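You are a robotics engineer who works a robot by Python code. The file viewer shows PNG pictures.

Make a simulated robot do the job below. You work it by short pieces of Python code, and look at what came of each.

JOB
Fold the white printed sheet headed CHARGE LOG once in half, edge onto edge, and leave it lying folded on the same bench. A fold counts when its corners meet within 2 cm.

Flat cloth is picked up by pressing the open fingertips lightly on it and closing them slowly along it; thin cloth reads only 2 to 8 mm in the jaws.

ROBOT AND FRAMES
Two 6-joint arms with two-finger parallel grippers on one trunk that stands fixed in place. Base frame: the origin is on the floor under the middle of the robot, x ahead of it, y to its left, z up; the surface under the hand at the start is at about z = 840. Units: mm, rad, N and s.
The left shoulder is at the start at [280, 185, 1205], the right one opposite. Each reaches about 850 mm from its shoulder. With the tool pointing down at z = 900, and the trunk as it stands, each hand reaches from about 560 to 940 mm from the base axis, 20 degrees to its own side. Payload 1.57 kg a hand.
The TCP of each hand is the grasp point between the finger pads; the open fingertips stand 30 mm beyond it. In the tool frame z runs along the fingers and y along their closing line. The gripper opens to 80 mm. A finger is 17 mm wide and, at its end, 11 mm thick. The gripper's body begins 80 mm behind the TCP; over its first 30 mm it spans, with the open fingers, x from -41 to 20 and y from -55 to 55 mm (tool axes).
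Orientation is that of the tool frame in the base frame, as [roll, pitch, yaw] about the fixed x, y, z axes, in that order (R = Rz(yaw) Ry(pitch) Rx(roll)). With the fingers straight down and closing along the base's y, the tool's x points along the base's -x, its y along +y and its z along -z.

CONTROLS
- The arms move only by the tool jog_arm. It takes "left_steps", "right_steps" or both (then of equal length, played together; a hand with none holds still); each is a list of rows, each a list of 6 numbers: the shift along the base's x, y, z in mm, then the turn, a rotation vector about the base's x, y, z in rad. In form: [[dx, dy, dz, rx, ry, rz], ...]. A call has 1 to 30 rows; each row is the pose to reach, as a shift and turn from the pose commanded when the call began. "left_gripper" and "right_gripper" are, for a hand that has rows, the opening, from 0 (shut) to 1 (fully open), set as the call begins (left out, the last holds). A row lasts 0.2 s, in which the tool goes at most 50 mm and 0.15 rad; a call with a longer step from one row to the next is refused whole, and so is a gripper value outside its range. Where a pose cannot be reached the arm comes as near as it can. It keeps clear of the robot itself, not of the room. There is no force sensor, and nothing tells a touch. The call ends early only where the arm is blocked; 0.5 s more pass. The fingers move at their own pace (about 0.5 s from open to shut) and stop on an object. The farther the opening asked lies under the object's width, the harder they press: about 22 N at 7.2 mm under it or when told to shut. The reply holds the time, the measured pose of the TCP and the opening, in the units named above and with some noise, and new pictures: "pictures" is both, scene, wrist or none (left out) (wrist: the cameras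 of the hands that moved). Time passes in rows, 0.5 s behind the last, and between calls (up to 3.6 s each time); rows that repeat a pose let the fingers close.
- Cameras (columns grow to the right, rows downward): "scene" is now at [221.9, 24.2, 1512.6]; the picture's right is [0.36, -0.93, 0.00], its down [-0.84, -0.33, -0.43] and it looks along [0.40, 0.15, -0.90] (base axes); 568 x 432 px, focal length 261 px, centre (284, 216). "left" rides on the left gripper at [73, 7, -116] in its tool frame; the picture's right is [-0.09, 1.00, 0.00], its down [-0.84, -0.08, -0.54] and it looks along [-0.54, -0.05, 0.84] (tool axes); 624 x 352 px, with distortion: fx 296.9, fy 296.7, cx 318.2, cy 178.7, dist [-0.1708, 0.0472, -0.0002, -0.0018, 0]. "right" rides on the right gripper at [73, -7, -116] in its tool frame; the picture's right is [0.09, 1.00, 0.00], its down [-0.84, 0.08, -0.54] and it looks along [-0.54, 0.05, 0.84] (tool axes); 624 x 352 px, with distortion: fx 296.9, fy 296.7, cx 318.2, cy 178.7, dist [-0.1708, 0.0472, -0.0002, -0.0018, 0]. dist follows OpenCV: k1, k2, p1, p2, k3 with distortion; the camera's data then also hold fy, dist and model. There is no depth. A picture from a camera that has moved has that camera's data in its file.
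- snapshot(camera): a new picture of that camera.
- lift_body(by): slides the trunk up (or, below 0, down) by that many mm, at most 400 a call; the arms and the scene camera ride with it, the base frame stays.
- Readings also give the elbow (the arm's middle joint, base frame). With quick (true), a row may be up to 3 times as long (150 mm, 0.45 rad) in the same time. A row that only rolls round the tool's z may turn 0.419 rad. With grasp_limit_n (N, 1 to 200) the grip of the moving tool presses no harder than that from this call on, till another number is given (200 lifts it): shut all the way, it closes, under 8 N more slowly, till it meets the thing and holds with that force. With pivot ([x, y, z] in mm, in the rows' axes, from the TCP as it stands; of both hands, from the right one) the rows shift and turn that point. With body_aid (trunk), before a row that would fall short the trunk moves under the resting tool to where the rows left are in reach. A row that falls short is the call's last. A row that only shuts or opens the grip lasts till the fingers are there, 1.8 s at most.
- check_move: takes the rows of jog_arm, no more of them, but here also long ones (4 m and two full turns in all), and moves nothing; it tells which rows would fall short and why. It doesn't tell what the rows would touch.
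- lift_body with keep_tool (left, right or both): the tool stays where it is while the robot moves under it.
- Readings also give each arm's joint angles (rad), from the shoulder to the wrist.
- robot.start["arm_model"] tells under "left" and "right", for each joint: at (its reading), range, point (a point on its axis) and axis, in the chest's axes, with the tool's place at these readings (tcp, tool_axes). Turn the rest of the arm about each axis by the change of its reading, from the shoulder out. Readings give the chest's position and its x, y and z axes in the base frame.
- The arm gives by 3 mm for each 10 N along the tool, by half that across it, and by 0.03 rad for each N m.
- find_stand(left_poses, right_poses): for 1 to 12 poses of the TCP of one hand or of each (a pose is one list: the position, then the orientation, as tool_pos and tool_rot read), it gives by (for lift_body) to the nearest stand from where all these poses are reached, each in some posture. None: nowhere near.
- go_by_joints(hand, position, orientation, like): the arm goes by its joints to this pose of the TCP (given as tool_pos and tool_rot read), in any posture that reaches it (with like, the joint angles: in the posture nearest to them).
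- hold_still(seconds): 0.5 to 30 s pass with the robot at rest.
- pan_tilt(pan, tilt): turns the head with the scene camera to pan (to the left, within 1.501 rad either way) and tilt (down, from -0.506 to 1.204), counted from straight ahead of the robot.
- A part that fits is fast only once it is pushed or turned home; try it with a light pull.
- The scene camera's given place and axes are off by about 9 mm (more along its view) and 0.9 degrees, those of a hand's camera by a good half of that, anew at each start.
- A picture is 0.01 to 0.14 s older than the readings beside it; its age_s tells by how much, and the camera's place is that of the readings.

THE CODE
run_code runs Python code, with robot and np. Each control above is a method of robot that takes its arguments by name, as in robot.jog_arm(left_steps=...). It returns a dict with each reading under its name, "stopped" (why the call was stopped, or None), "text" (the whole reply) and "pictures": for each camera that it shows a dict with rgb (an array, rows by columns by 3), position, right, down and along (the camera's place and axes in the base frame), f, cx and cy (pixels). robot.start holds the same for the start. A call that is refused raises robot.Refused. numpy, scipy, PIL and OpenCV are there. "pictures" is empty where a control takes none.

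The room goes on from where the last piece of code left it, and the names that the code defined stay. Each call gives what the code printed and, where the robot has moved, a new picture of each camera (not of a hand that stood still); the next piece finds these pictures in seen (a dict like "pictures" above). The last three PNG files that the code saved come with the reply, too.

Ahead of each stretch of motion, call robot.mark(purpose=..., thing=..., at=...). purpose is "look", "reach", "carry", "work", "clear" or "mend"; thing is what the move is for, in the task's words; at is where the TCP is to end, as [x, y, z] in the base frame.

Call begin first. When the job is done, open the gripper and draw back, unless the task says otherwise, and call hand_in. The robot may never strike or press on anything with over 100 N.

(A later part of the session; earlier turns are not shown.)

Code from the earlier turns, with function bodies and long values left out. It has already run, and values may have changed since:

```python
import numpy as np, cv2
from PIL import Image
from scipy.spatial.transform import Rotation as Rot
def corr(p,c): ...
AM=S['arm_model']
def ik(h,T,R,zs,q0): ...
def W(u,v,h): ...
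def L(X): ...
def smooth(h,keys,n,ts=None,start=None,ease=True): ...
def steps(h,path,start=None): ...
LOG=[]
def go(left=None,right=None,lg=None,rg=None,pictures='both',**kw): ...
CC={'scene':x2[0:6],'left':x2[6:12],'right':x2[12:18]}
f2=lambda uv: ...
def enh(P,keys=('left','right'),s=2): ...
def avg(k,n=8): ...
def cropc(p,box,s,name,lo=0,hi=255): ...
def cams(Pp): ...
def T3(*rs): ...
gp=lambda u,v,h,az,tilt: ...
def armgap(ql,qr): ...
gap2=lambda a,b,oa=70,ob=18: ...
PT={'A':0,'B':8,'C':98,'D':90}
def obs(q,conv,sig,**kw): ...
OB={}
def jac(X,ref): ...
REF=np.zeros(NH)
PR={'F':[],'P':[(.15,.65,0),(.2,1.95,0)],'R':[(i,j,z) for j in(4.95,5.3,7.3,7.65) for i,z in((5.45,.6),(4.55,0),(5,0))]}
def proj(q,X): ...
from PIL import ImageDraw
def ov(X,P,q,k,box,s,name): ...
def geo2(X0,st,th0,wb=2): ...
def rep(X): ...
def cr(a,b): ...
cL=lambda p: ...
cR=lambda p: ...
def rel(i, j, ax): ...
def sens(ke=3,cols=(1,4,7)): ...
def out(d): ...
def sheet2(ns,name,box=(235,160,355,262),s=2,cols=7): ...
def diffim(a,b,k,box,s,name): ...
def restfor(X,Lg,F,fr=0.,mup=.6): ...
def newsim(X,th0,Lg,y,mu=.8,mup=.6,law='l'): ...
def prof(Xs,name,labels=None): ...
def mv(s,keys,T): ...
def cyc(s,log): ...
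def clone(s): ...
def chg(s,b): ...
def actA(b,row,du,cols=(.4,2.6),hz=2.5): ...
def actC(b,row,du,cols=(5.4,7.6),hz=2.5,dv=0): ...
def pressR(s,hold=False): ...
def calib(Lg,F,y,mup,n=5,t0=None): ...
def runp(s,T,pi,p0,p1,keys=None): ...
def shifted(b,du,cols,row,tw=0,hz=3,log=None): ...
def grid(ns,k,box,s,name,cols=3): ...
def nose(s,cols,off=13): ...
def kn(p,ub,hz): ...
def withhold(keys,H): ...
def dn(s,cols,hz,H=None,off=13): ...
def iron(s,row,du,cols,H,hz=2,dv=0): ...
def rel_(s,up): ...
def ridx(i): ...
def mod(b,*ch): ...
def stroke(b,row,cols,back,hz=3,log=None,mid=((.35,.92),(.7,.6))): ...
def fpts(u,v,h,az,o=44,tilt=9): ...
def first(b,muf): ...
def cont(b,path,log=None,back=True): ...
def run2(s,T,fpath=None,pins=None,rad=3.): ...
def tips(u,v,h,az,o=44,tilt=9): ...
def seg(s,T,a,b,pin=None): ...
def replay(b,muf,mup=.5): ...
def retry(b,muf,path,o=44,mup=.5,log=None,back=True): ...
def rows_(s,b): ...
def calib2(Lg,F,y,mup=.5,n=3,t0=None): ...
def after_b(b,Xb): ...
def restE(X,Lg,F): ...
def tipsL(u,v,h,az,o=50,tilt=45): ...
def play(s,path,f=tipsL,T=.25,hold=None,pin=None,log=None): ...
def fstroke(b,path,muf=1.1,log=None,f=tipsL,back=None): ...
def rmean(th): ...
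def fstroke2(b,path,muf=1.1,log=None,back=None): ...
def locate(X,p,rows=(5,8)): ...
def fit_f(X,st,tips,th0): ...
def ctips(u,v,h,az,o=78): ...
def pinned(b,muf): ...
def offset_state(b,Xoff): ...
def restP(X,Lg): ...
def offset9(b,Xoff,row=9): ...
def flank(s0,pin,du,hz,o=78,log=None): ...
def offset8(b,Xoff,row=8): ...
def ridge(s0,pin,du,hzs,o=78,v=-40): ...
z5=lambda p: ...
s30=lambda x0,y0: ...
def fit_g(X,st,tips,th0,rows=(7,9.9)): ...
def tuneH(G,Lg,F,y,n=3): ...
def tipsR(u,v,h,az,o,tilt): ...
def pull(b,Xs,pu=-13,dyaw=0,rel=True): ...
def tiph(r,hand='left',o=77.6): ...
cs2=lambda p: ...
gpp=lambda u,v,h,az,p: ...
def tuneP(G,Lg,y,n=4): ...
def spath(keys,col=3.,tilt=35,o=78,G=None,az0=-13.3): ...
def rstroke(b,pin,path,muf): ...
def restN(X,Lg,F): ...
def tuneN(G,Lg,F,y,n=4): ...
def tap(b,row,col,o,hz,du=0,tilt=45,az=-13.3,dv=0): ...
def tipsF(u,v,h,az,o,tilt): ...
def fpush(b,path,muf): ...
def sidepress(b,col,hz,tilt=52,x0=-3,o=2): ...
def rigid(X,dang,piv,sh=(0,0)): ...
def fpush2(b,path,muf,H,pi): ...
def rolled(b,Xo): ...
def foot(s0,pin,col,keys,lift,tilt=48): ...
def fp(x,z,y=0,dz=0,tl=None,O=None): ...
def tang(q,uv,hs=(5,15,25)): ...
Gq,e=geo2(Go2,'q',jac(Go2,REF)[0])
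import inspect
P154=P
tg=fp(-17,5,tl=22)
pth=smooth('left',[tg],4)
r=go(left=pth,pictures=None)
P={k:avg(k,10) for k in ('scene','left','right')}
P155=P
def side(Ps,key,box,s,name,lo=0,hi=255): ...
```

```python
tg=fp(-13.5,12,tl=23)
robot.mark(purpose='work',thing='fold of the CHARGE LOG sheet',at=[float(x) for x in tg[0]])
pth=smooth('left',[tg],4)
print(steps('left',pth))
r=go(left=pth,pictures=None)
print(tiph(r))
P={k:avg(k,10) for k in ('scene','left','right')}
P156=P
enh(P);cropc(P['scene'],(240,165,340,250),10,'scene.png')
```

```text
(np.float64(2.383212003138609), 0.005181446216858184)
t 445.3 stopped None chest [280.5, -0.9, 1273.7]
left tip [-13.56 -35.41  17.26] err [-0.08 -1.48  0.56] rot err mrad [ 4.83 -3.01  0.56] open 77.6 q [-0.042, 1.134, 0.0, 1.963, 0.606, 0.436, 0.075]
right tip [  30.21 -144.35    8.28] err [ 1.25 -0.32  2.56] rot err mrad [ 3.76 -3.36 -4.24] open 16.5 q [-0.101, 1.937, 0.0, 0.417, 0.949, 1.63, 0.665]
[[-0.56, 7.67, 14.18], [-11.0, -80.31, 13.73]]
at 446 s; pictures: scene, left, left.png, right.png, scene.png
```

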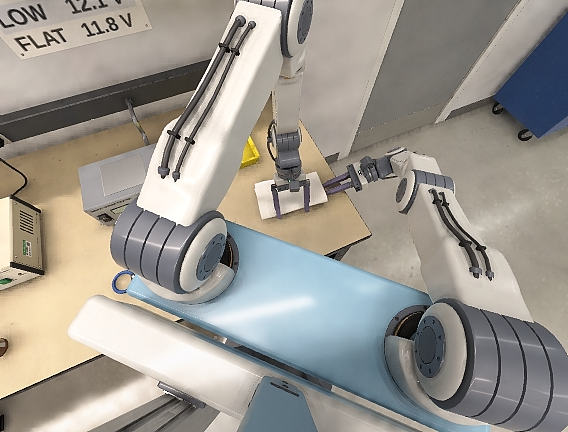

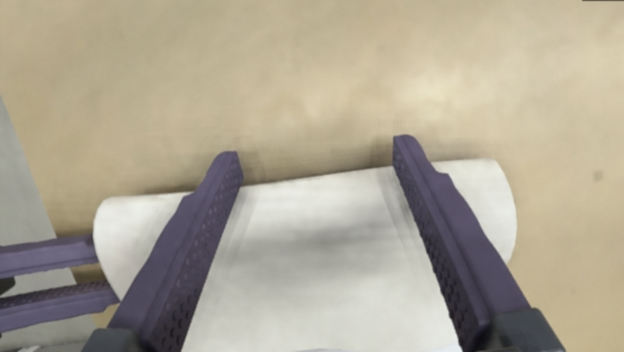

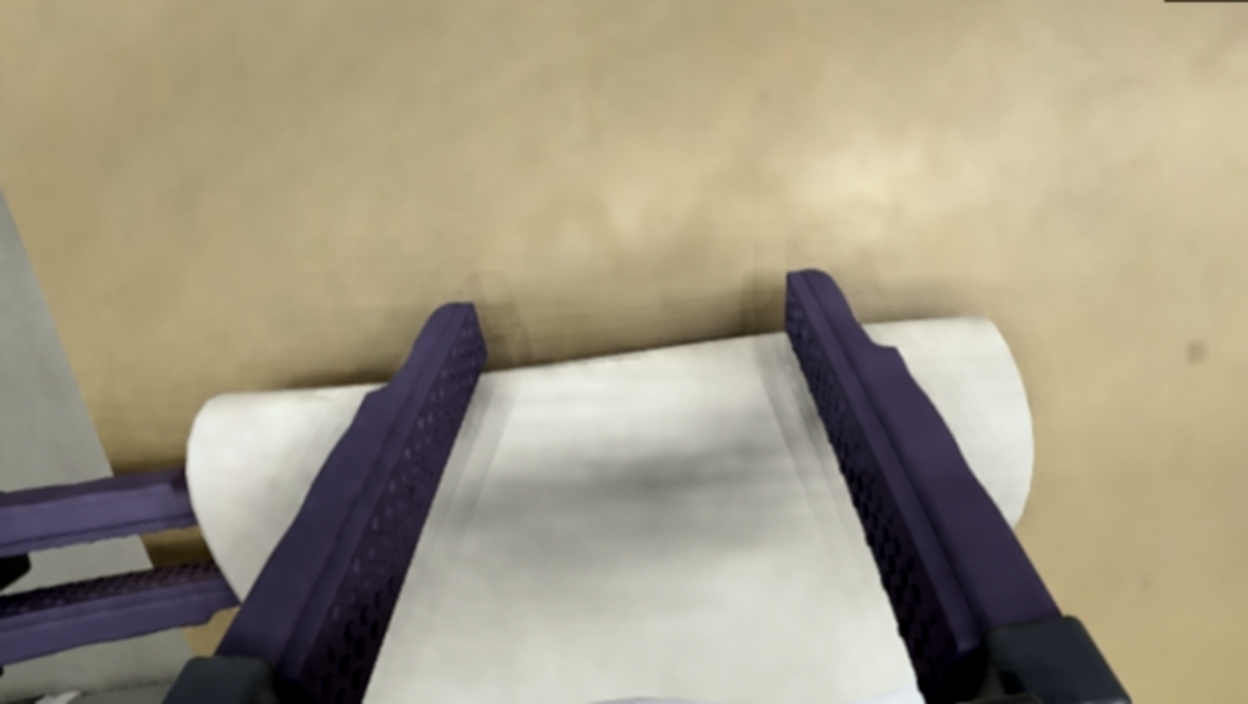

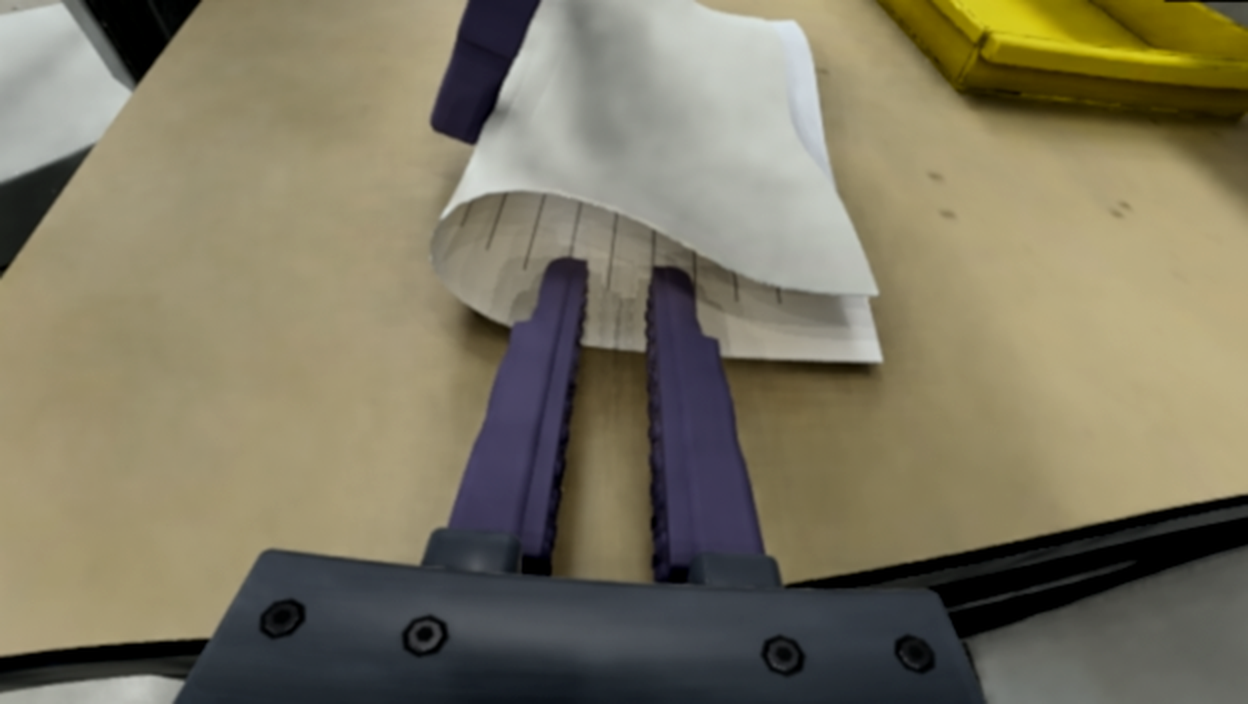

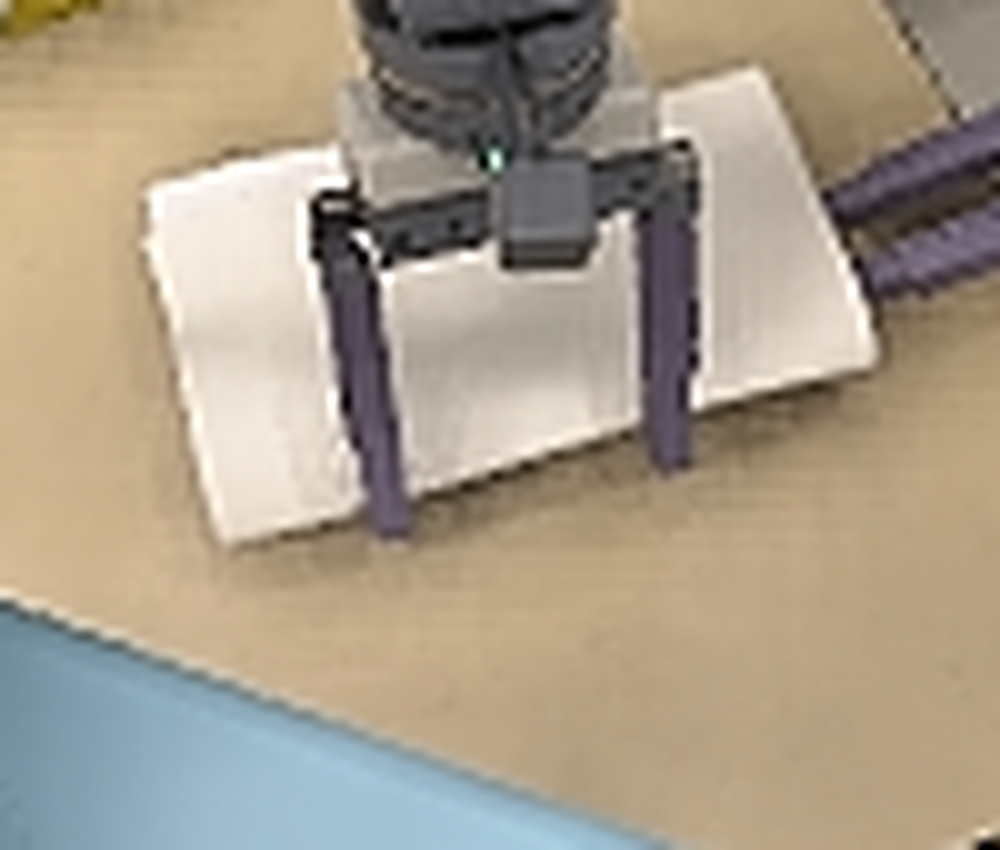

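```python
import cv2
def rect(P_,name=None,p0=(20,-160),az=-7.8,xr=(-65,115),hr=(-8,70),s=5,k='right'):
    q=corr(P_[k],CC[k]);a=np.radians(az);d=np.array([np.cos(a),np.sin(a)])
    xs=np.arange(xr[0],xr[1],1/s);hs=np.arange(hr[1],hr[0],-1/s)
    XX,HH=np.meshgrid(xs,hs);U=p0[0]+d[0]*XX;V=p0[1]+d[1]*XX
    o=W(0,0,0);pts=o+U.reshape(-1,1)*(W(1,0,0)-o)+V.reshape(-1,1)*(W(0,1,0)-o)+HH.reshape(-1,1)*(W(0,0,1)-o)
    uv=proj(q,pts).reshape(*XX.shape,2).astype(np.float32)
    im=cv2.remap(P_[k]['rgb'],uv[...,0],uv[...,1],cv2.INTER_CUBIC)
    im=Image.fromarray(np.clip((im.astype(float)-40)*1.3,0,255).astype(np.uint8));dr=ImageDraw.Draw(im)
    for x in range(-60,xr[1],20):
        for h in range(0,hr[1],10):
            X=(x-xr[0])*s;Y=(hr[1]-h)*s;dr.line([X-3,Y,X+3,Y],fill='red');dr.line([X,Y-3,X,Y+3],fill='red')
        dr.text(((x-xr[0])*s+2,im.height-14),str(x),fill='blue')
    if name: im.save(name)
    return im
def stack(ims,name):
    I=Image.new('RGB',(ims[0].width,sum(i.height for i in ims)));y=0
    for i in ims: I.paste(i,(0,y));y+=i.height
    I.save(name)
stack([rect(p) for p in (P154,P155,P156)],'a.png')
```

```text
at 446 s; pictures: a.png
```

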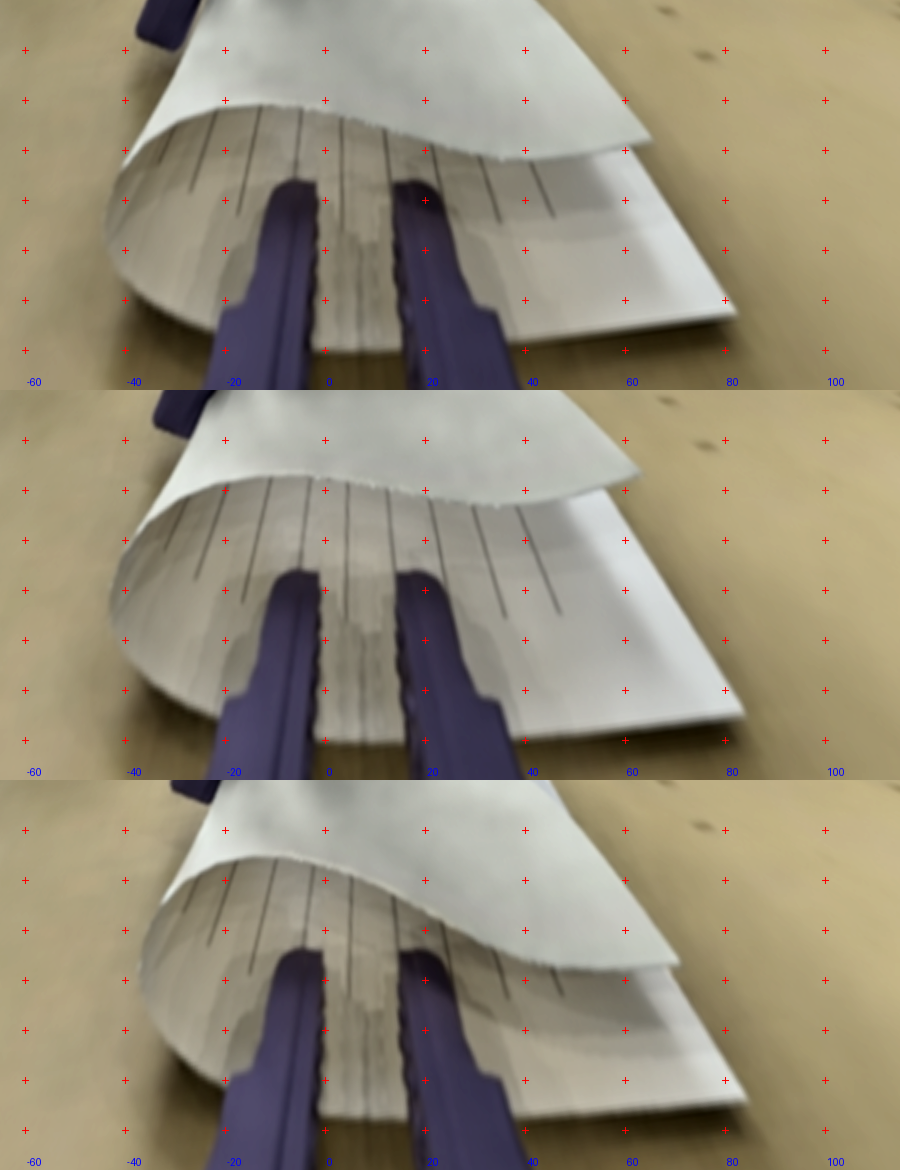

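```python
tg=fp(-2.5,18,tl=26)
robot.mark(purpose='work',thing='fold of the CHARGE LOG sheet',at=[float(x) for x in tg[0]])
pth=smooth('left',[fp(-8.5,15.8,tl=24.5),tg],5)
print(steps('left',pth))
r=go(left=pth,pictures=None)
print(tiph(r))
P={k:avg(k,10) for k in ('scene','left','right')}
P157=P
enh(P);cropc(P['scene'],(240,165,340,250),10,'scene.png')
```

```text
(np.float64(3.4027241432350537), 0.01298435212008732)
t 447.3 stopped None chest [280.4, -0.9, 1273.8]
left tip [ -2.58 -34.81  24.07] err [-0.1   0.34  0.91] rot err mrad [ 7.03  1.39 -3.59] open 77.4 q [-0.003, 1.143, 0.0, 1.892, 0.513, 0.546, 0.136]
right tip [  30.21 -144.35    8.28] err [ 1.25 -0.32  2.56] rot err mrad [ 3.76 -3.36 -4.24] open 16.2 q [-0.101, 1.936, 0.0, 0.421, 0.949, 1.628, 0.663]
[[10.4, 8.26, 20.63], [-0.41, -79.68, 20.02]]
at 447 s; pictures: scene, left, left.png, right.png, scene.png
```

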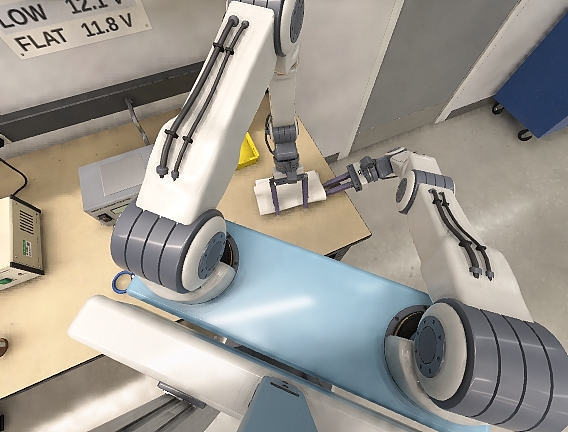

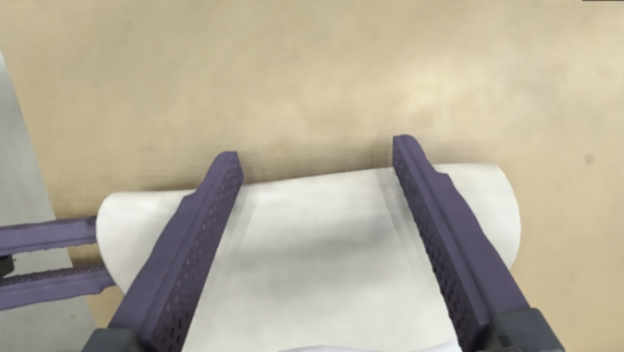

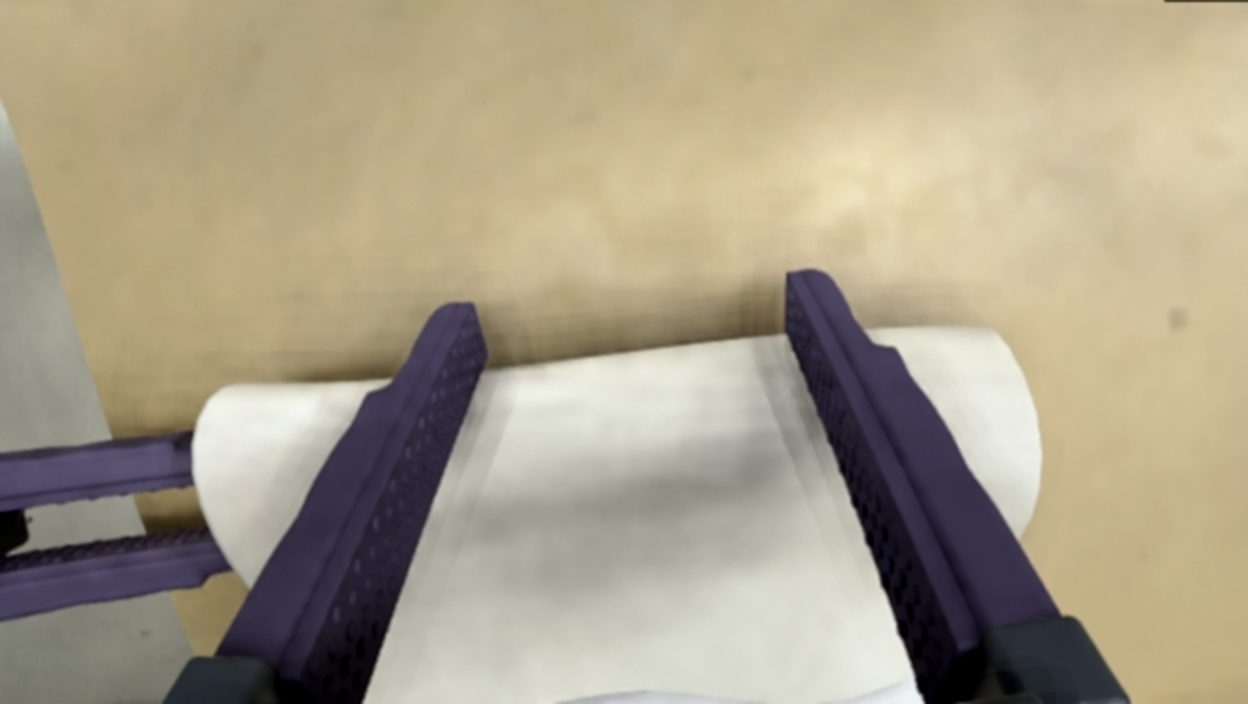

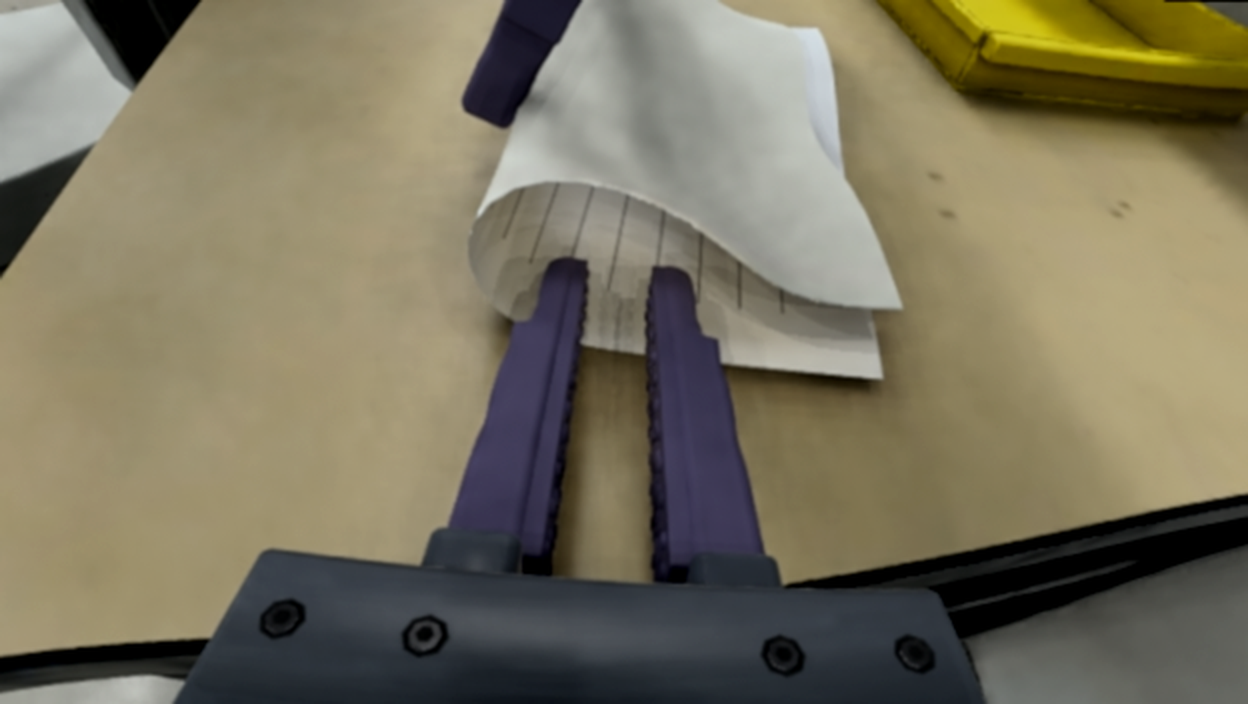

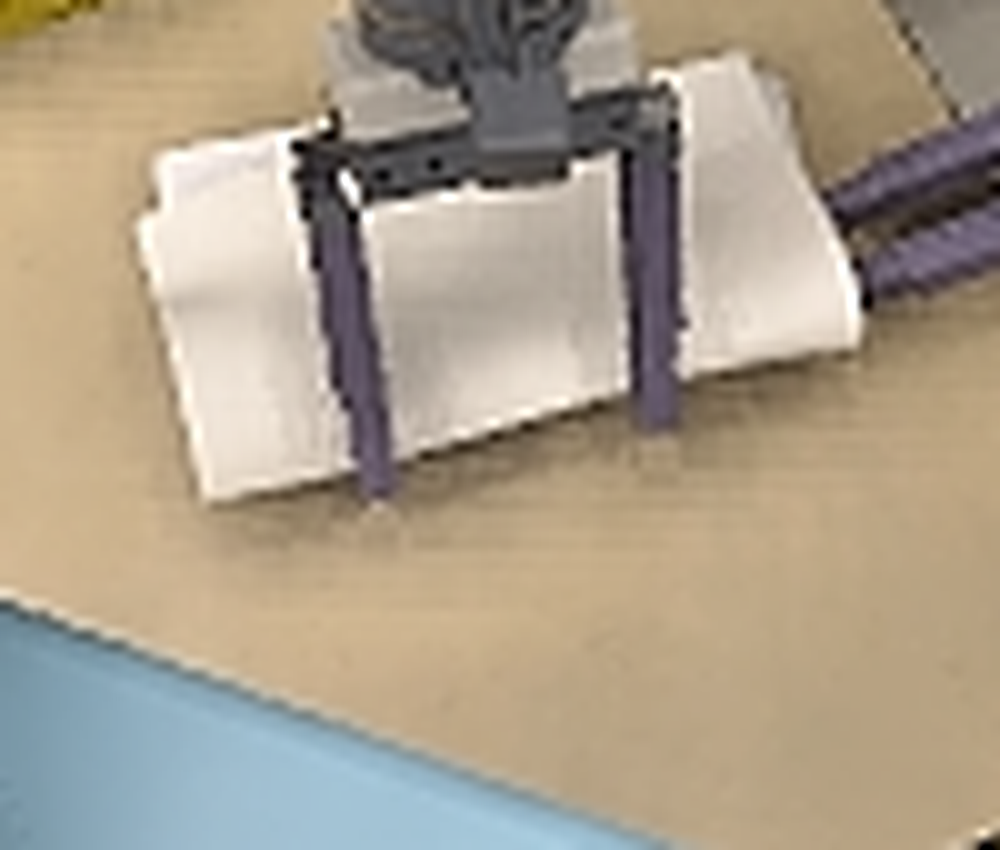

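```python
P={k:avg(k,10) for k in ('scene','left','right')}
P158=P
stack([rect(p) for p in (P156,P157,P158)],'a.png')
side([P156,P157,P158],'scene',(248,168,292,226),11,'b.png',120,255)
d=np.abs(P158['right']['rgb'].astype(float)-P157['right']['rgb']).mean(2);print(d.max(),d.mean())
```

```text
5.0 2.6834526150932403
at 447 s; pictures: a.png, b.png
```

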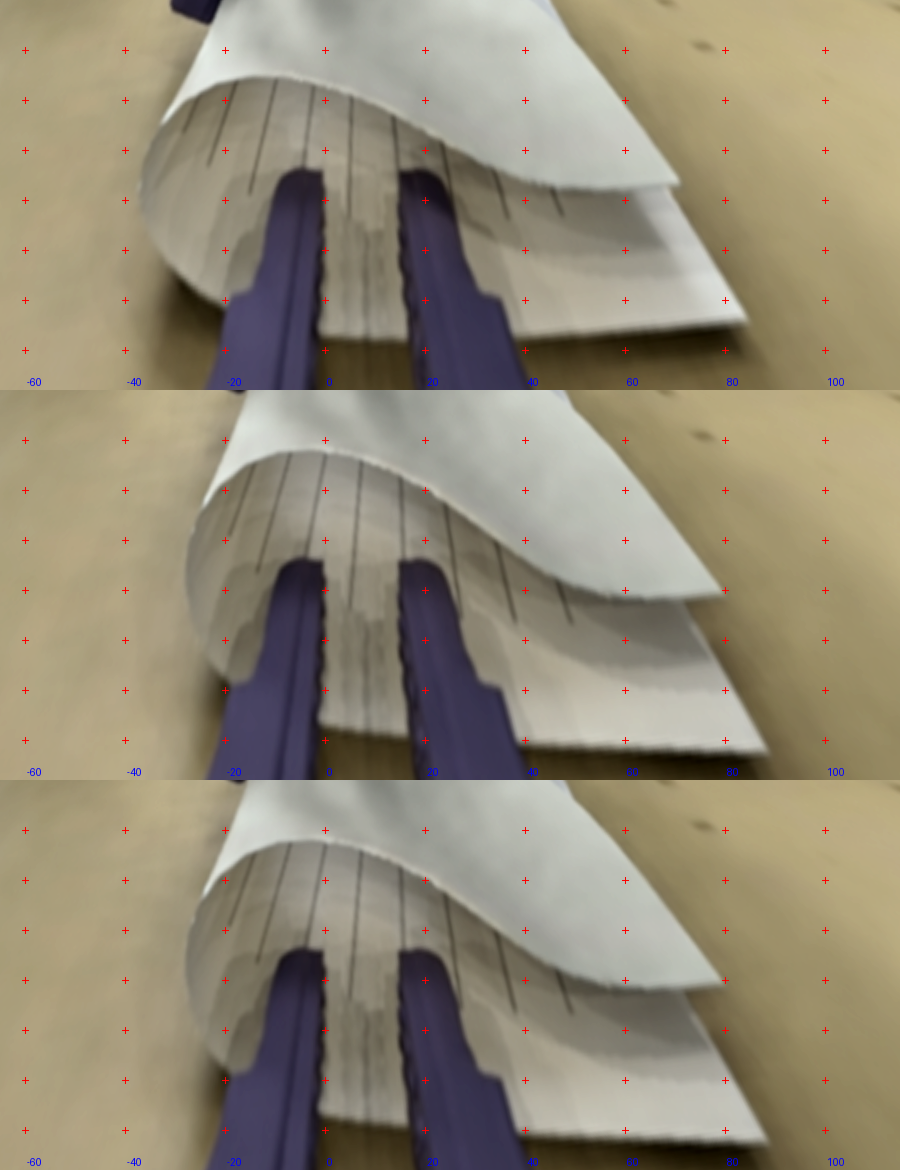

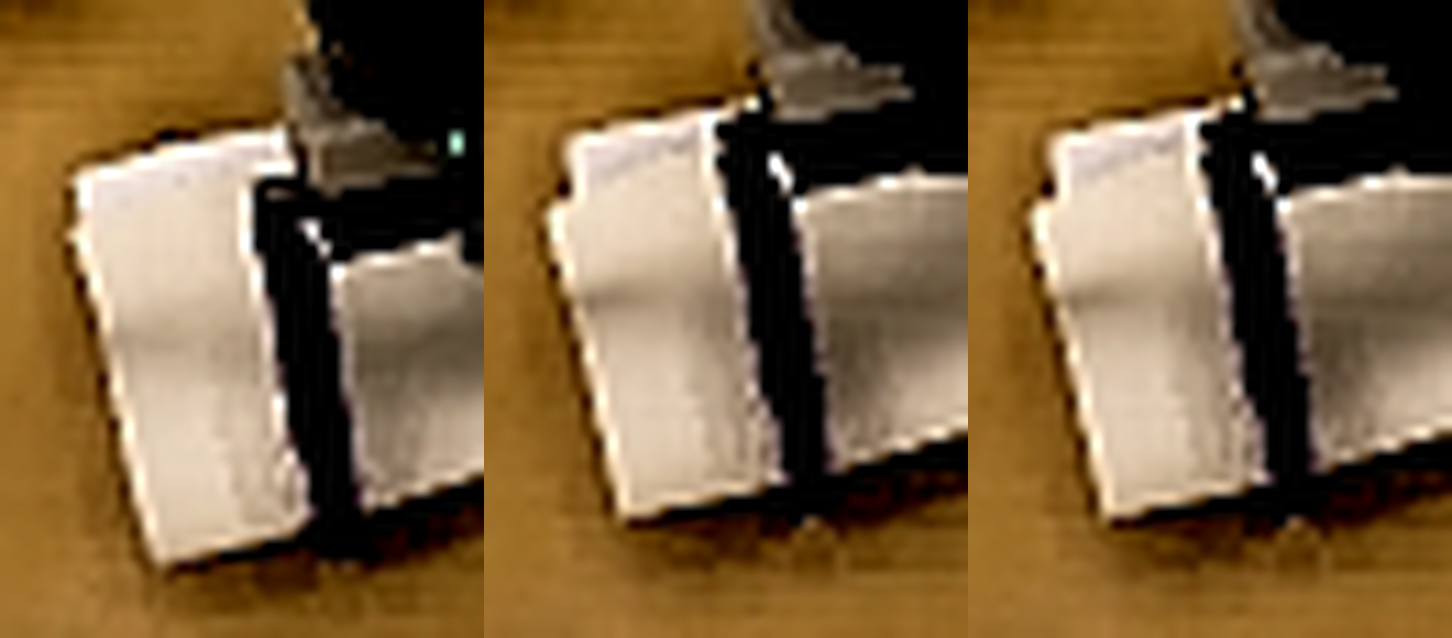

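```python
ql,qr,qs=cams(P158)
print(PT, PR['q'] if 'q' in PR else list(PR.keys())[-6:], list(OB.keys())[-8:])
OB['r1']=obs(qr,f2,1.5,B=(882,379),C=(902,309),A=(819,28),tr=[(520,186),(560,182),(600,187),(660,210),(720,248),(780,289),(840,306),(482,208)],br=[(600,349),(640,354),(750,367),(820,374),(500,314),(480,290)],tf=[(880,250),(846,180),(820,145),(806,100),(803,50)],bf=[(877,330),(842,150),(836,90),(828,50)],tl=[(760,20),(730,10)])+\
 obs(qs,cs2,1.5,A=(156,155),D=(138,222),C=(742,55),tl=[(152,290),(175,380),(200,480)],tr=[(775,140),(810,210),(850,280)],bf=[(220,137),(290,127)],fo=[(260,492),(340,472),(450,442),(550,412),(750,360),(830,350)])+\
 obs(ql,f2,1.5,tf=[(600,712),(800,704),(900,684)] if False else [],fo=[(260,384),(350,381),(540,364),(650,349),(750,337),(900,327),(970,326)],tl=[(1025,380),(1041,450),(1030,520)],tr=[(195,430),(200,500),(235,570)])
PR['r1']=PR[list(PR.keys())[-1]]
th0=jac(Gq,REF)[0]
Gr1,e=geo2(Gq,'r1',th0)
rep(Gr1);print(np.round(e,1) if hasattr(e,'__len__') else e)
ov(Gr1,P158,qr,'right',(200,0,480,200),4,'a.png');ov(Gr1,P158,qs,'scene',(240,165,340,230),10,'b.png');ov(Gr1,P158,ql,'left',(60,100,560,352),2,'c.png')
```

```text
{'A': 0, 'B': 8, 'C': 98, 'D': 90} [(2, 7.7, 0.5), (3, 7.7, 0.5)] ['i', 'j', 'k', 'l', 'm', 'n', 'o', 'q']
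D-A [-19.  13.  -7.] 24  C-B [ 4. 15. 13.] 21 hmax 55
r2   -2    3   -4    0   -1   -1    3    6 |d  -8  -5  12  -5  -3   3   1  -2 |c  -5 -12   4   1  -1   4   2
r3    2   -6  -16   -9   -3    2    8   12 |d -17  -2   4   6   9   9   4   5 |c   4  -2  -3  -6  -6  -2  -3
r4   16   30   36   41   42   42   46   51 |d  17  14  13  11  10   9  12  13 |c -10  -9  -8  -7  -6  -6  -8
r5  115  110  105  101   99  105   81   64 |d   6   6   6   7  18 -23 -12 -11 |c  -4  -3  -4  -5 -13  17  10
r6   30   21   18   14    1    8   35   55 |d  -8   2   1  -2 -13  28  18  19 |c   6  -1   1   9 -20 -12 -11
r7   44   71   73   76   86   66   50   29 |d  43   3   3   1  -1  -6 -10 -30 |c -27  -3  -3   0   4   6  10
r8   -8  -58  -63  -51  -43  -40  -43   -9 |d -72  -5  18  12  -2 -14  20  23 |c  32   3 -15  -9   1   8 -25
r9    6    5   -8  -15   -4    3  -11  -40 |d  -7   0   2  14  -4   0 -20  -2 |c  34  17  -8 -21  -6  23   5
[[149, 31, 10], [122, 37, 4], [96, 44, 6], [69, 51, 9], [41, 57, 10], [14, 63, 13], [34, 62, 33], [61, 59, 39], [85, 54, 27], [103, 50, 6], [131, 44, 3]]
[[138, -21, 15], [110, -15, 15], [83, -8, 13], [56, -2, 11], [30, 5, 6], [6, 10, 19], [28, 8, 36], [54, 6, 44], [69, 4, 20], [97, 0, 22], [124, -4, 21]]
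[[126, -72, 3], [99, -66, 4], [72, -60, 6], [45, -54, 6], [18, -48, 5], [-2, -43, 24], [22, -45, 38], [49, -47, 45], [63, -50, 21], [89, -52, 13], [116, -55, 7]]
[[115, -125, 3], [87, -119, 1], [60, -113, 1], [33, -106, 1], [6, -101, 5], [-8, -97, 29], [15, -97, 44], [43, -101, 47], [58, -103, 24], [86, -105, 20], [113, -108, 16]]
[[103, -177, 6], [76, -171, 3], [48, -165, 1], [21, -159, 0], [-5, -153, 8], [-12, -150, 35], [7, -148, 55], [33, -153, 46], [57, -156, 32], [79, -159, 16], [107, -162, 19]]
0.6824266284421424
at 447 s; pictures: a.png, b.png, c.png
```

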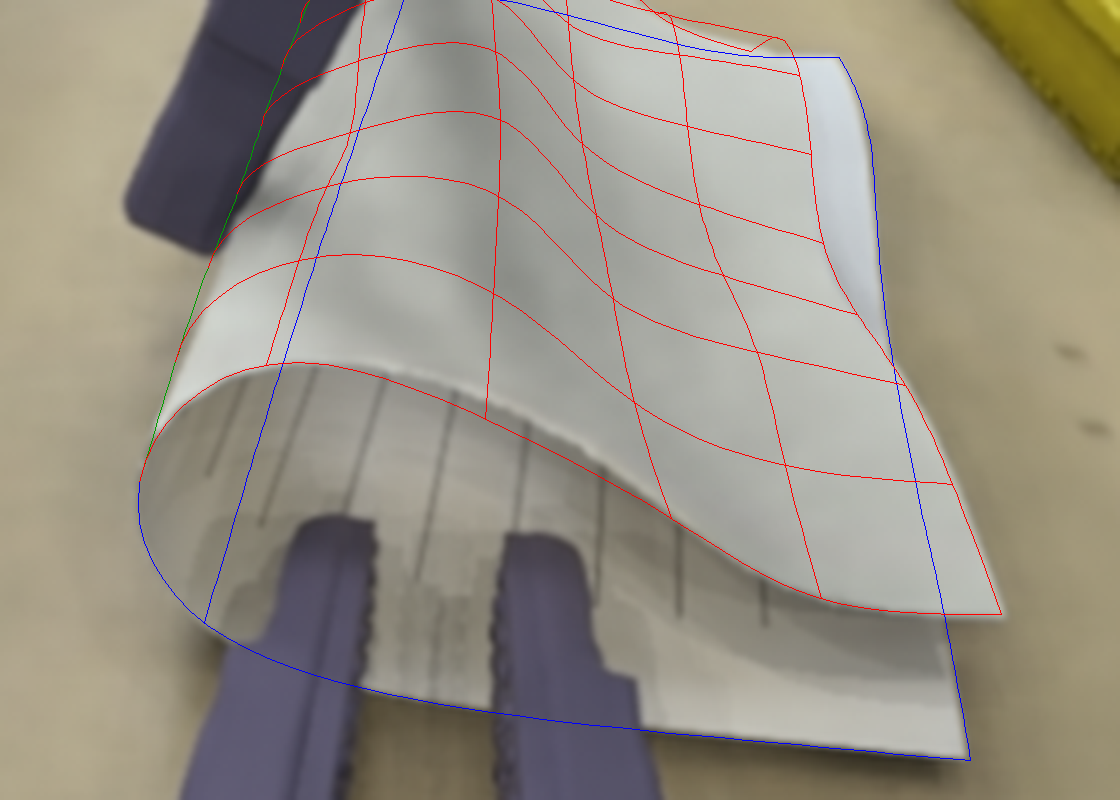

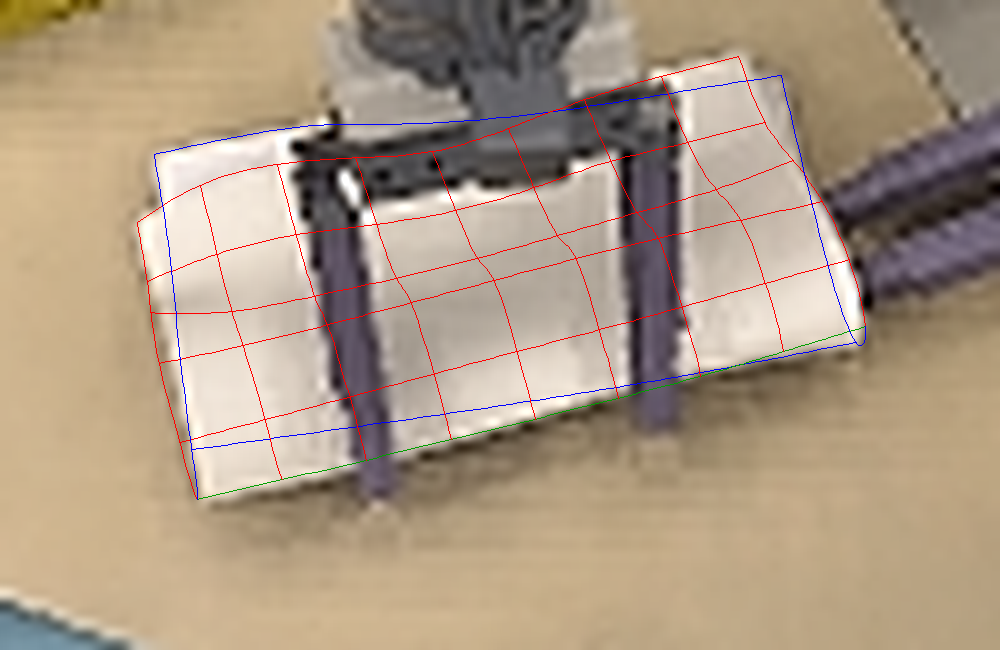

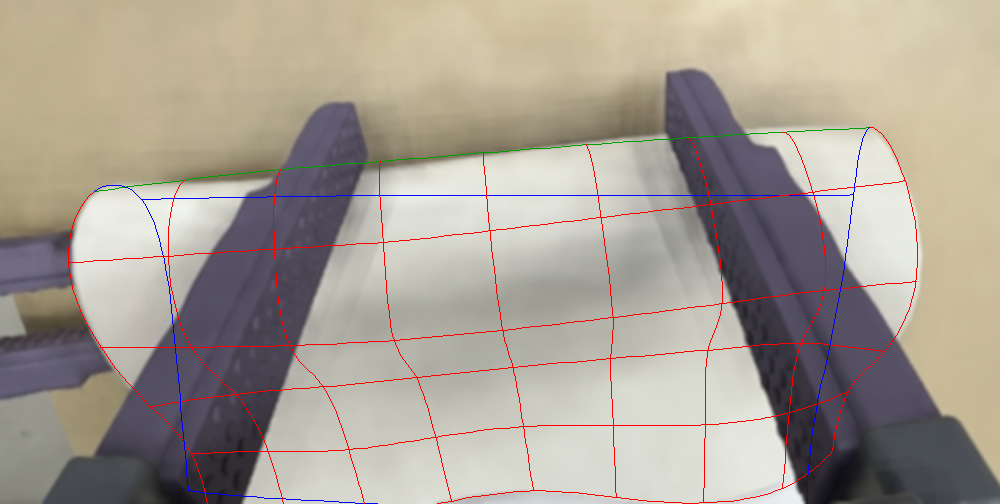

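```python
for nm,P_,sl,ll,sr,lr,A_s,A_r in [('154',P154,(232,562),(995,339),(886,378),(192,422),(140,203),(782,2)),
                      ('155',P155,(228,555),(1000,322),(878,378),(198,402),(138,190),(792,5)),
                      ('156',P156,(224,545),(988,320),(876,362),(214,397),(148,188),(795,20)),
                      ('158',P158,(203,499),(995,330),(858,345),(220,388),(156,155),(819,28))]:
    a,b,c=cams(P_)
    print(nm,'left end',T3((c,cs2(sl)),(a,f2(ll))),'right end',T3((c,cs2(sr)),(a,f2(lr))),'A',T3((c,cs2(A_s)),(b,f2(A_r))))
```

```text
154 left end (array([ 0.1, 59.3, 15.9]), [2.0, 2.0]) right end (array([ -22.4, -152.1,   25.1]), [0.8, 0.8]) A (array([128.6,  42.7,  16.1]), [0.4, 0.4])
155 left end (array([ 2.2, 59.5, 15.7]), [1.5, 1.5]) right end (array([ -22.6, -148.8,   28. ]), [1.0, 1.0]) A (array([134.6,  41.5,  15.2]), [0.1, 0.1])
156 left end (array([ 7.2, 59.4, 13.3]), [1.7, 1.7]) right end (array([ -17.8, -150.2,   29. ]), [0.8, 0.8]) A (array([137.6,  37.5,  10.1]), [0.1, 0.1])
158 left end (array([21. , 60.7, 19.4]), [1.4, 1.4]) right end (array([  -9.8, -148.3,   30.5]), [2.3, 2.3]) A (array([148.7,  30.8,  10. ]), [0.2, 0.2])
at 447 s; pictures: none, as the robot has not moved
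```

```python
def tipinfo(r,h):
    T=np.array(r[h+'_tool_pos']) if h+'_tool_pos' in r else np.array(r[h]['tool_pos']);e=r[h+'_tool_rot'] if h+'_tool_rot' in r else r[h]['tool_rot']
    R=Rot.from_euler('xyz',e).as_matrix();z=L(T+R[:,2])-L(T)
    return np.round(L(T+30*R[:,2]),0).tolist(),int(round(np.degrees(np.arctan2(-z[1],-z[0])))),int(round(np.degrees(np.arccos(-z[2]))))
print(list(LOG[-1].keys()))
for r_ in LOG[-48:]:
    t=r_.get('time',r_.get('time_s'))
    print(t,tipinfo(r_,'left'),tipinfo(r_,'right'))
for j in robot.start['arm_model']['right']['joints'] if 'joints' in robot.start['arm_model']['right'] else []: print(j['range'])
```

```text
['stopped', 'text', 'time', 'left_tool_pos', 'left_tool_rot', 'left_opening', 'left_joint angles', 'left_elbow', 'right_tool_pos', 'right_tool_rot', 'right_opening', 'right_joint angles', 'right_elbow', "left joints allow a turn about the tool's z of", 'trunk travel left (down, up)', 'chest position', 'chest axes', 'head pan, tilt', 'pictures']
276.7 ([76.0, 44.0, 61.0], 33, 50) ([23.0, -73.0, 2.0], -11, 1)
277.6 ([76.0, 44.0, 61.0], 33, 50) ([25.0, -74.0, 1.0], -36, 1)
279.8 ([76.0, 44.0, 61.0], 33, 50) ([26.0, -74.0, 72.0], -69, 0)
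285.8 ([31.0, -7.0, 47.0], 22, 40) ([4.0, -175.0, 27.0], -99, 60)
290.6 ([38.0, -36.0, 10.0], 4, 40) ([10.0, -137.0, 8.0], -99, 60)
291.8 ([37.0, -36.0, 7.0], 2, 40) ([10.0, -137.0, 8.0], -99, 60)
293.4 ([37.0, -37.0, 7.0], 2, 40) ([-0.0, -182.0, 39.0], -88, 51)
297.4 ([37.0, -37.0, 7.0], 2, 40) ([-48.0, -111.0, 41.0], 4, 9)
302.9 ([36.0, -36.0, 6.0], 2, 40) ([-47.0, -114.0, 8.0], 0, 6)
305.0 ([36.0, -36.0, 6.0], 2, 40) ([-54.0, -112.0, 4.0], -1, 7)
305.9 ([35.0, -36.0, 24.0], 2, 41) ([-54.0, -112.0, 4.0], -1, 7)
308.6 ([-28.0, 24.0, 62.0], 1, 50) ([-54.0, -112.0, 4.0], -1, 7)
312.2 ([-51.0, 24.0, 11.0], 1, 50) ([-54.0, -112.0, 4.0], -1, 7)
318.6 ([-29.0, 25.0, 61.0], 1, 50) ([-54.0, -112.0, 4.0], -1, 7)
322.2 ([-29.0, 25.0, 61.0], 1, 50) ([-51.0, -124.0, 77.0], -1, 9)
344.5 ([75.0, 42.0, 34.0], 5, 45) ([21.0, -109.0, 54.0], 4, 9)
347.2 ([73.0, 40.0, 6.0], 2, 45) ([-5.0, -112.0, 29.0], 2, 9)
349.5 ([73.0, 39.0, 7.0], 2, 45) ([-42.0, -115.0, 13.0], -3, 9)
352.4 ([74.0, 40.0, 5.0], 2, 45) ([33.0, -109.0, 55.0], 1, 9)
357.2 ([73.0, 40.0, 5.0], 2, 46) ([-56.0, -108.0, 14.0], -7, 7)
358.8 ([74.0, 40.0, 28.0], 2, 45) ([-56.0, -108.0, 13.0], -7, 7)
362.9 ([-58.0, 32.0, 23.0], -5, 50) ([-56.0, -108.0, 13.0], -7, 7)
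365.5 ([-54.0, 31.0, 10.0], -6, 50) ([-61.0, -107.0, 4.0], -8, 7)
372.4 ([-3.0, 35.0, 80.0], -5, 46) ([-25.0, -123.0, 86.0], -4, 9)
376.3 ([-74.0, -36.0, 35.0], -6, 45) ([20.0, -172.0, 38.0], -96, 60)
378.4 ([-74.0, -35.0, 35.0], -7, 45) ([19.0, -139.0, 8.0], -96, 60)
381.6 ([-43.0, -37.0, 28.0], -7, 45) ([19.0, -139.0, 8.0], -96, 60)
383.1 ([-30.0, -38.0, 27.0], -2, 45) ([19.0, -139.0, 8.0], -96, 60)
386.8 ([-14.0, -40.0, 76.0], -6, 45) ([13.0, -185.0, 44.0], -96, 60)
389.7 ([15.0, -51.0, 9.0], -8, 45) ([13.0, -185.0, 44.0], -96, 60)
391.7 ([23.0, -50.0, 9.0], -8, 45) ([13.0, -185.0, 44.0], -96, 60)
393.8 ([18.0, -50.0, 31.0], -8, 45) ([-3.0, -163.0, 23.0], -97, 68)
396.9 ([29.0, -50.0, 9.0], -8, 45) ([-1.0, -141.0, 9.0], -98, 68)
398.3 ([38.0, -50.0, 8.0], -9, 45) ([-1.0, -141.0, 9.0], -98, 68)
400.2 ([49.0, -52.0, 7.0], -10, 46) ([-1.0, -141.0, 9.0], -98, 68)
402.1 ([63.0, -56.0, 7.0], -11, 45) ([-1.0, -141.0, 9.0], -98, 68)
405.1 ([79.0, -63.0, 8.0], -18, 45) ([-0.0, -141.0, 9.0], -98, 68)
407.5 ([96.0, -66.0, 7.0], -16, 46) ([1.0, -140.0, 8.0], -98, 69)
410.2 ([83.0, -62.0, 77.0], -17, 45) ([-1.0, -141.0, 9.0], -98, 68)
413.2 ([83.0, -62.0, 77.0], -17, 45) ([-4.0, -190.0, 43.0], -98, 64)
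417.5 ([83.0, -62.0, 77.0], -17, 45) ([-36.0, -109.0, 11.0], -104, 52)
422.0 ([83.0, -62.0, 77.0], -17, 45) ([5.0, -186.0, 49.0], -99, 63)
426.7 ([-40.0, -31.0, 12.0], -7, 38) ([30.0, -144.0, 8.0], -98, 68)
431.6 ([-19.0, -35.0, 20.0], -7, 38) ([30.0, -144.0, 8.0], -98, 68)
436.8 ([-23.0, -31.0, 8.0], -8, 22) ([30.0, -144.0, 8.0], -98, 68)
443.5 ([-19.0, -33.0, 9.0], -8, 22) ([30.0, -144.0, 8.0], -98, 68)
445.3 ([-14.0, -35.0, 17.0], -7, 23) ([30.0, -144.0, 8.0], -98, 68)
447.3 ([-3.0, -35.0, 24.0], -8, 26) ([30.0, -144.0, 8.0], -98, 68)
at 447 s; pictures: none, as the robot has not moved
```

```python
for h in('left','right'): print(np.round(AM[h]['range'],2).tolist())
flip=lambda p:(p[0],p[1]@np.diag([-1,-1,1]))
hold=gp(110,-68,5.4,-13,45)
ql0=LOG[-1]['left_joint angles'];qr0=LOG[-1]['right_joint angles']
qh,e=ik('left',*hold,1274,ql0);print('hold',np.round(qh,2),e)
rng=np.random.default_rng(0)
for tl in(0,15,25,35,45):
  for fl in(0,1):
    p=gp(28,-50,22,-13,tl);p=flip(p) if fl else p
    sols=[]
    for k in range(30):
        rg=np.array(AM['right']['range']);q0=rg[:,0]+rng.random(7)*(rg[:,1]-rg[:,0]) if k else np.array(qr0)
        q,e=ik('right',*p,1274,q0)
        if e<0.5 and not any(np.abs(q-s).max()<0.05 for s in sols): sols.append(q)
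    print(tl,fl,'gap',round(gap2(hold,p,78,78)),[(np.round(q,2).tolist(),round(armgap(qh,q))) for q in sols])
```

```text
[[-1.95, 1.95], [-0.31, 2.71], [0.0, 0.0], [0.03, 2.57], [-2.86, 2.86], [-2.01, 2.01], [-3.0, 3.0]]
[[-1.95, 1.95], [-0.31, 2.71], [0.0, 0.0], [0.03, 2.57], [-2.86, 2.86], [-2.01, 2.01], [-3.0, 3.0]]
hold [0.14 1.63 0.   0.77 0.27 1.49 0.26] 2.4647081354610405e-13
0 0 gap 66 [([-0.78, 1.14, 0.0, 1.67, -0.0, 0.34, 0.25], 122)]
0 1 gap 13 [([-0.78, 1.14, 0.0, 1.67, -0.0, 0.34, -2.89], 122)]
15 0 gap 26 [([-0.75, 1.27, 0.0, 1.32, 0.08, 0.81, 0.16], 105)]
15 1 gap 4 [([-0.75, 1.27, 0.0, 1.32, 0.08, 0.81, -2.98], 105)]
25 0 gap 5 [([-0.73, 1.41, 0.0, 1.01, 0.09, 1.14, 0.15], 86)]
25 1 gap 4 [([-0.73, 1.41, 0.0, 1.01, 0.09, 1.14, -3.0], 86)]
35 0 gap 3 [([-0.72, 1.69, 0.0, 0.47, 0.11, 1.59, 0.16], 68)]
35 1 gap 4 [([-0.72, 1.69, 0.0, 0.47, 0.11, 1.59, -2.98], 68)]
45 0 gap 4 []
45 1 gap 4 []
at 447 s; pictures: none, as the robot has not moved
```

```python
for tl in(-5,10,20,30,40):
  for fl in(0,1):
    p=gp(28,-50,22,-193,tl);p=flip(p) if fl else p
    sols=[]
    for k in range(30):
        rg=np.array(AM['right']['range']);q0=rg[:,0]+rng.random(7)*(rg[:,1]-rg[:,0]) if k else np.array(qr0)
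        q,e=ik('right',*p,1274,q0)
        if e<0.5 and not any(np.abs(q-s).max()<0.05 for s in sols): sols.append(q)
    print(tl,fl,'gap',round(gap2(hold,p,78,78)),[(np.round(q,2).tolist(),round(armgap(qh,q))) for q in sols])
print(qr0, LOG[-1]['trunk travel left (down, up)'])
for r_ in LOG:
    try:
        g=armgap(r_['left_joint angles'],r_['right_joint angles'])
        if g<150: print(r_['time'],round(g),r_['stopped'],r_['chest position'][2])
    except Exception as e: pass
```

```text
-5 0 gap 7 [([-0.76, 1.19, 0.0, 1.51, 0.04, 0.53, -2.94], 113)]
-5 1 gap 41 [([-0.76, 1.19, 0.0, 1.51, 0.04, 0.53, 0.2], 113)]
10 0 gap 21 [([-0.8, 1.11, 0.0, 1.8, 2.51, -0.08, 0.9], 129), ([-0.8, 1.11, 0.0, 1.8, -0.63, 0.08, -2.24], 129)]
10 1 gap 56 [([-0.8, 1.11, 0.0, 1.8, -0.63, 0.08, 0.9], 129), ([-0.8, 1.11, 0.0, 1.8, 2.51, -0.08, -2.24], 130)]
20 0 gap 48 [([-0.83, 1.11, 0.0, 1.95, -2.74, 0.27, -0.1], 137)]
20 1 gap 57 [([-0.83, 1.11, 0.0, 1.95, 0.4, -0.27, -0.1], 137)]
30 0 gap 58 [([-0.87, 1.15, 0.0, 2.05, -2.83, 0.58, 0.04], 138)]
30 1 gap 58 [([-0.87, 1.15, 0.0, 2.05, 0.31, -0.58, 0.04], 139)]
40 0 gap 59 [([-0.91, 1.23, 0.0, 2.11, -2.83, 0.89, 0.1], 131)]
40 1 gap 59 [([-0.91, 1.23, 0.0, 2.11, 0.31, -0.89, 0.1], 131)]
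[-0.101, 1.936, 0.0, 0.421, 0.949, 1.628, 0.663] [-869.0, 121.0]
57.2 149 None 1273.9
97.5 139 None 1274.1
100.6 144 None 1274.2
101.7 144 None 1276.0
118.0 146 None 1275.7
119.8 148 None 1275.7
124.8 134 None 1276.0
235.7 149 stopped in row 10 (right hand): the arm was blocked; the commanded pose is now the measured one 1272.7
at 447 s; pictures: none, as the robot has not moved
```

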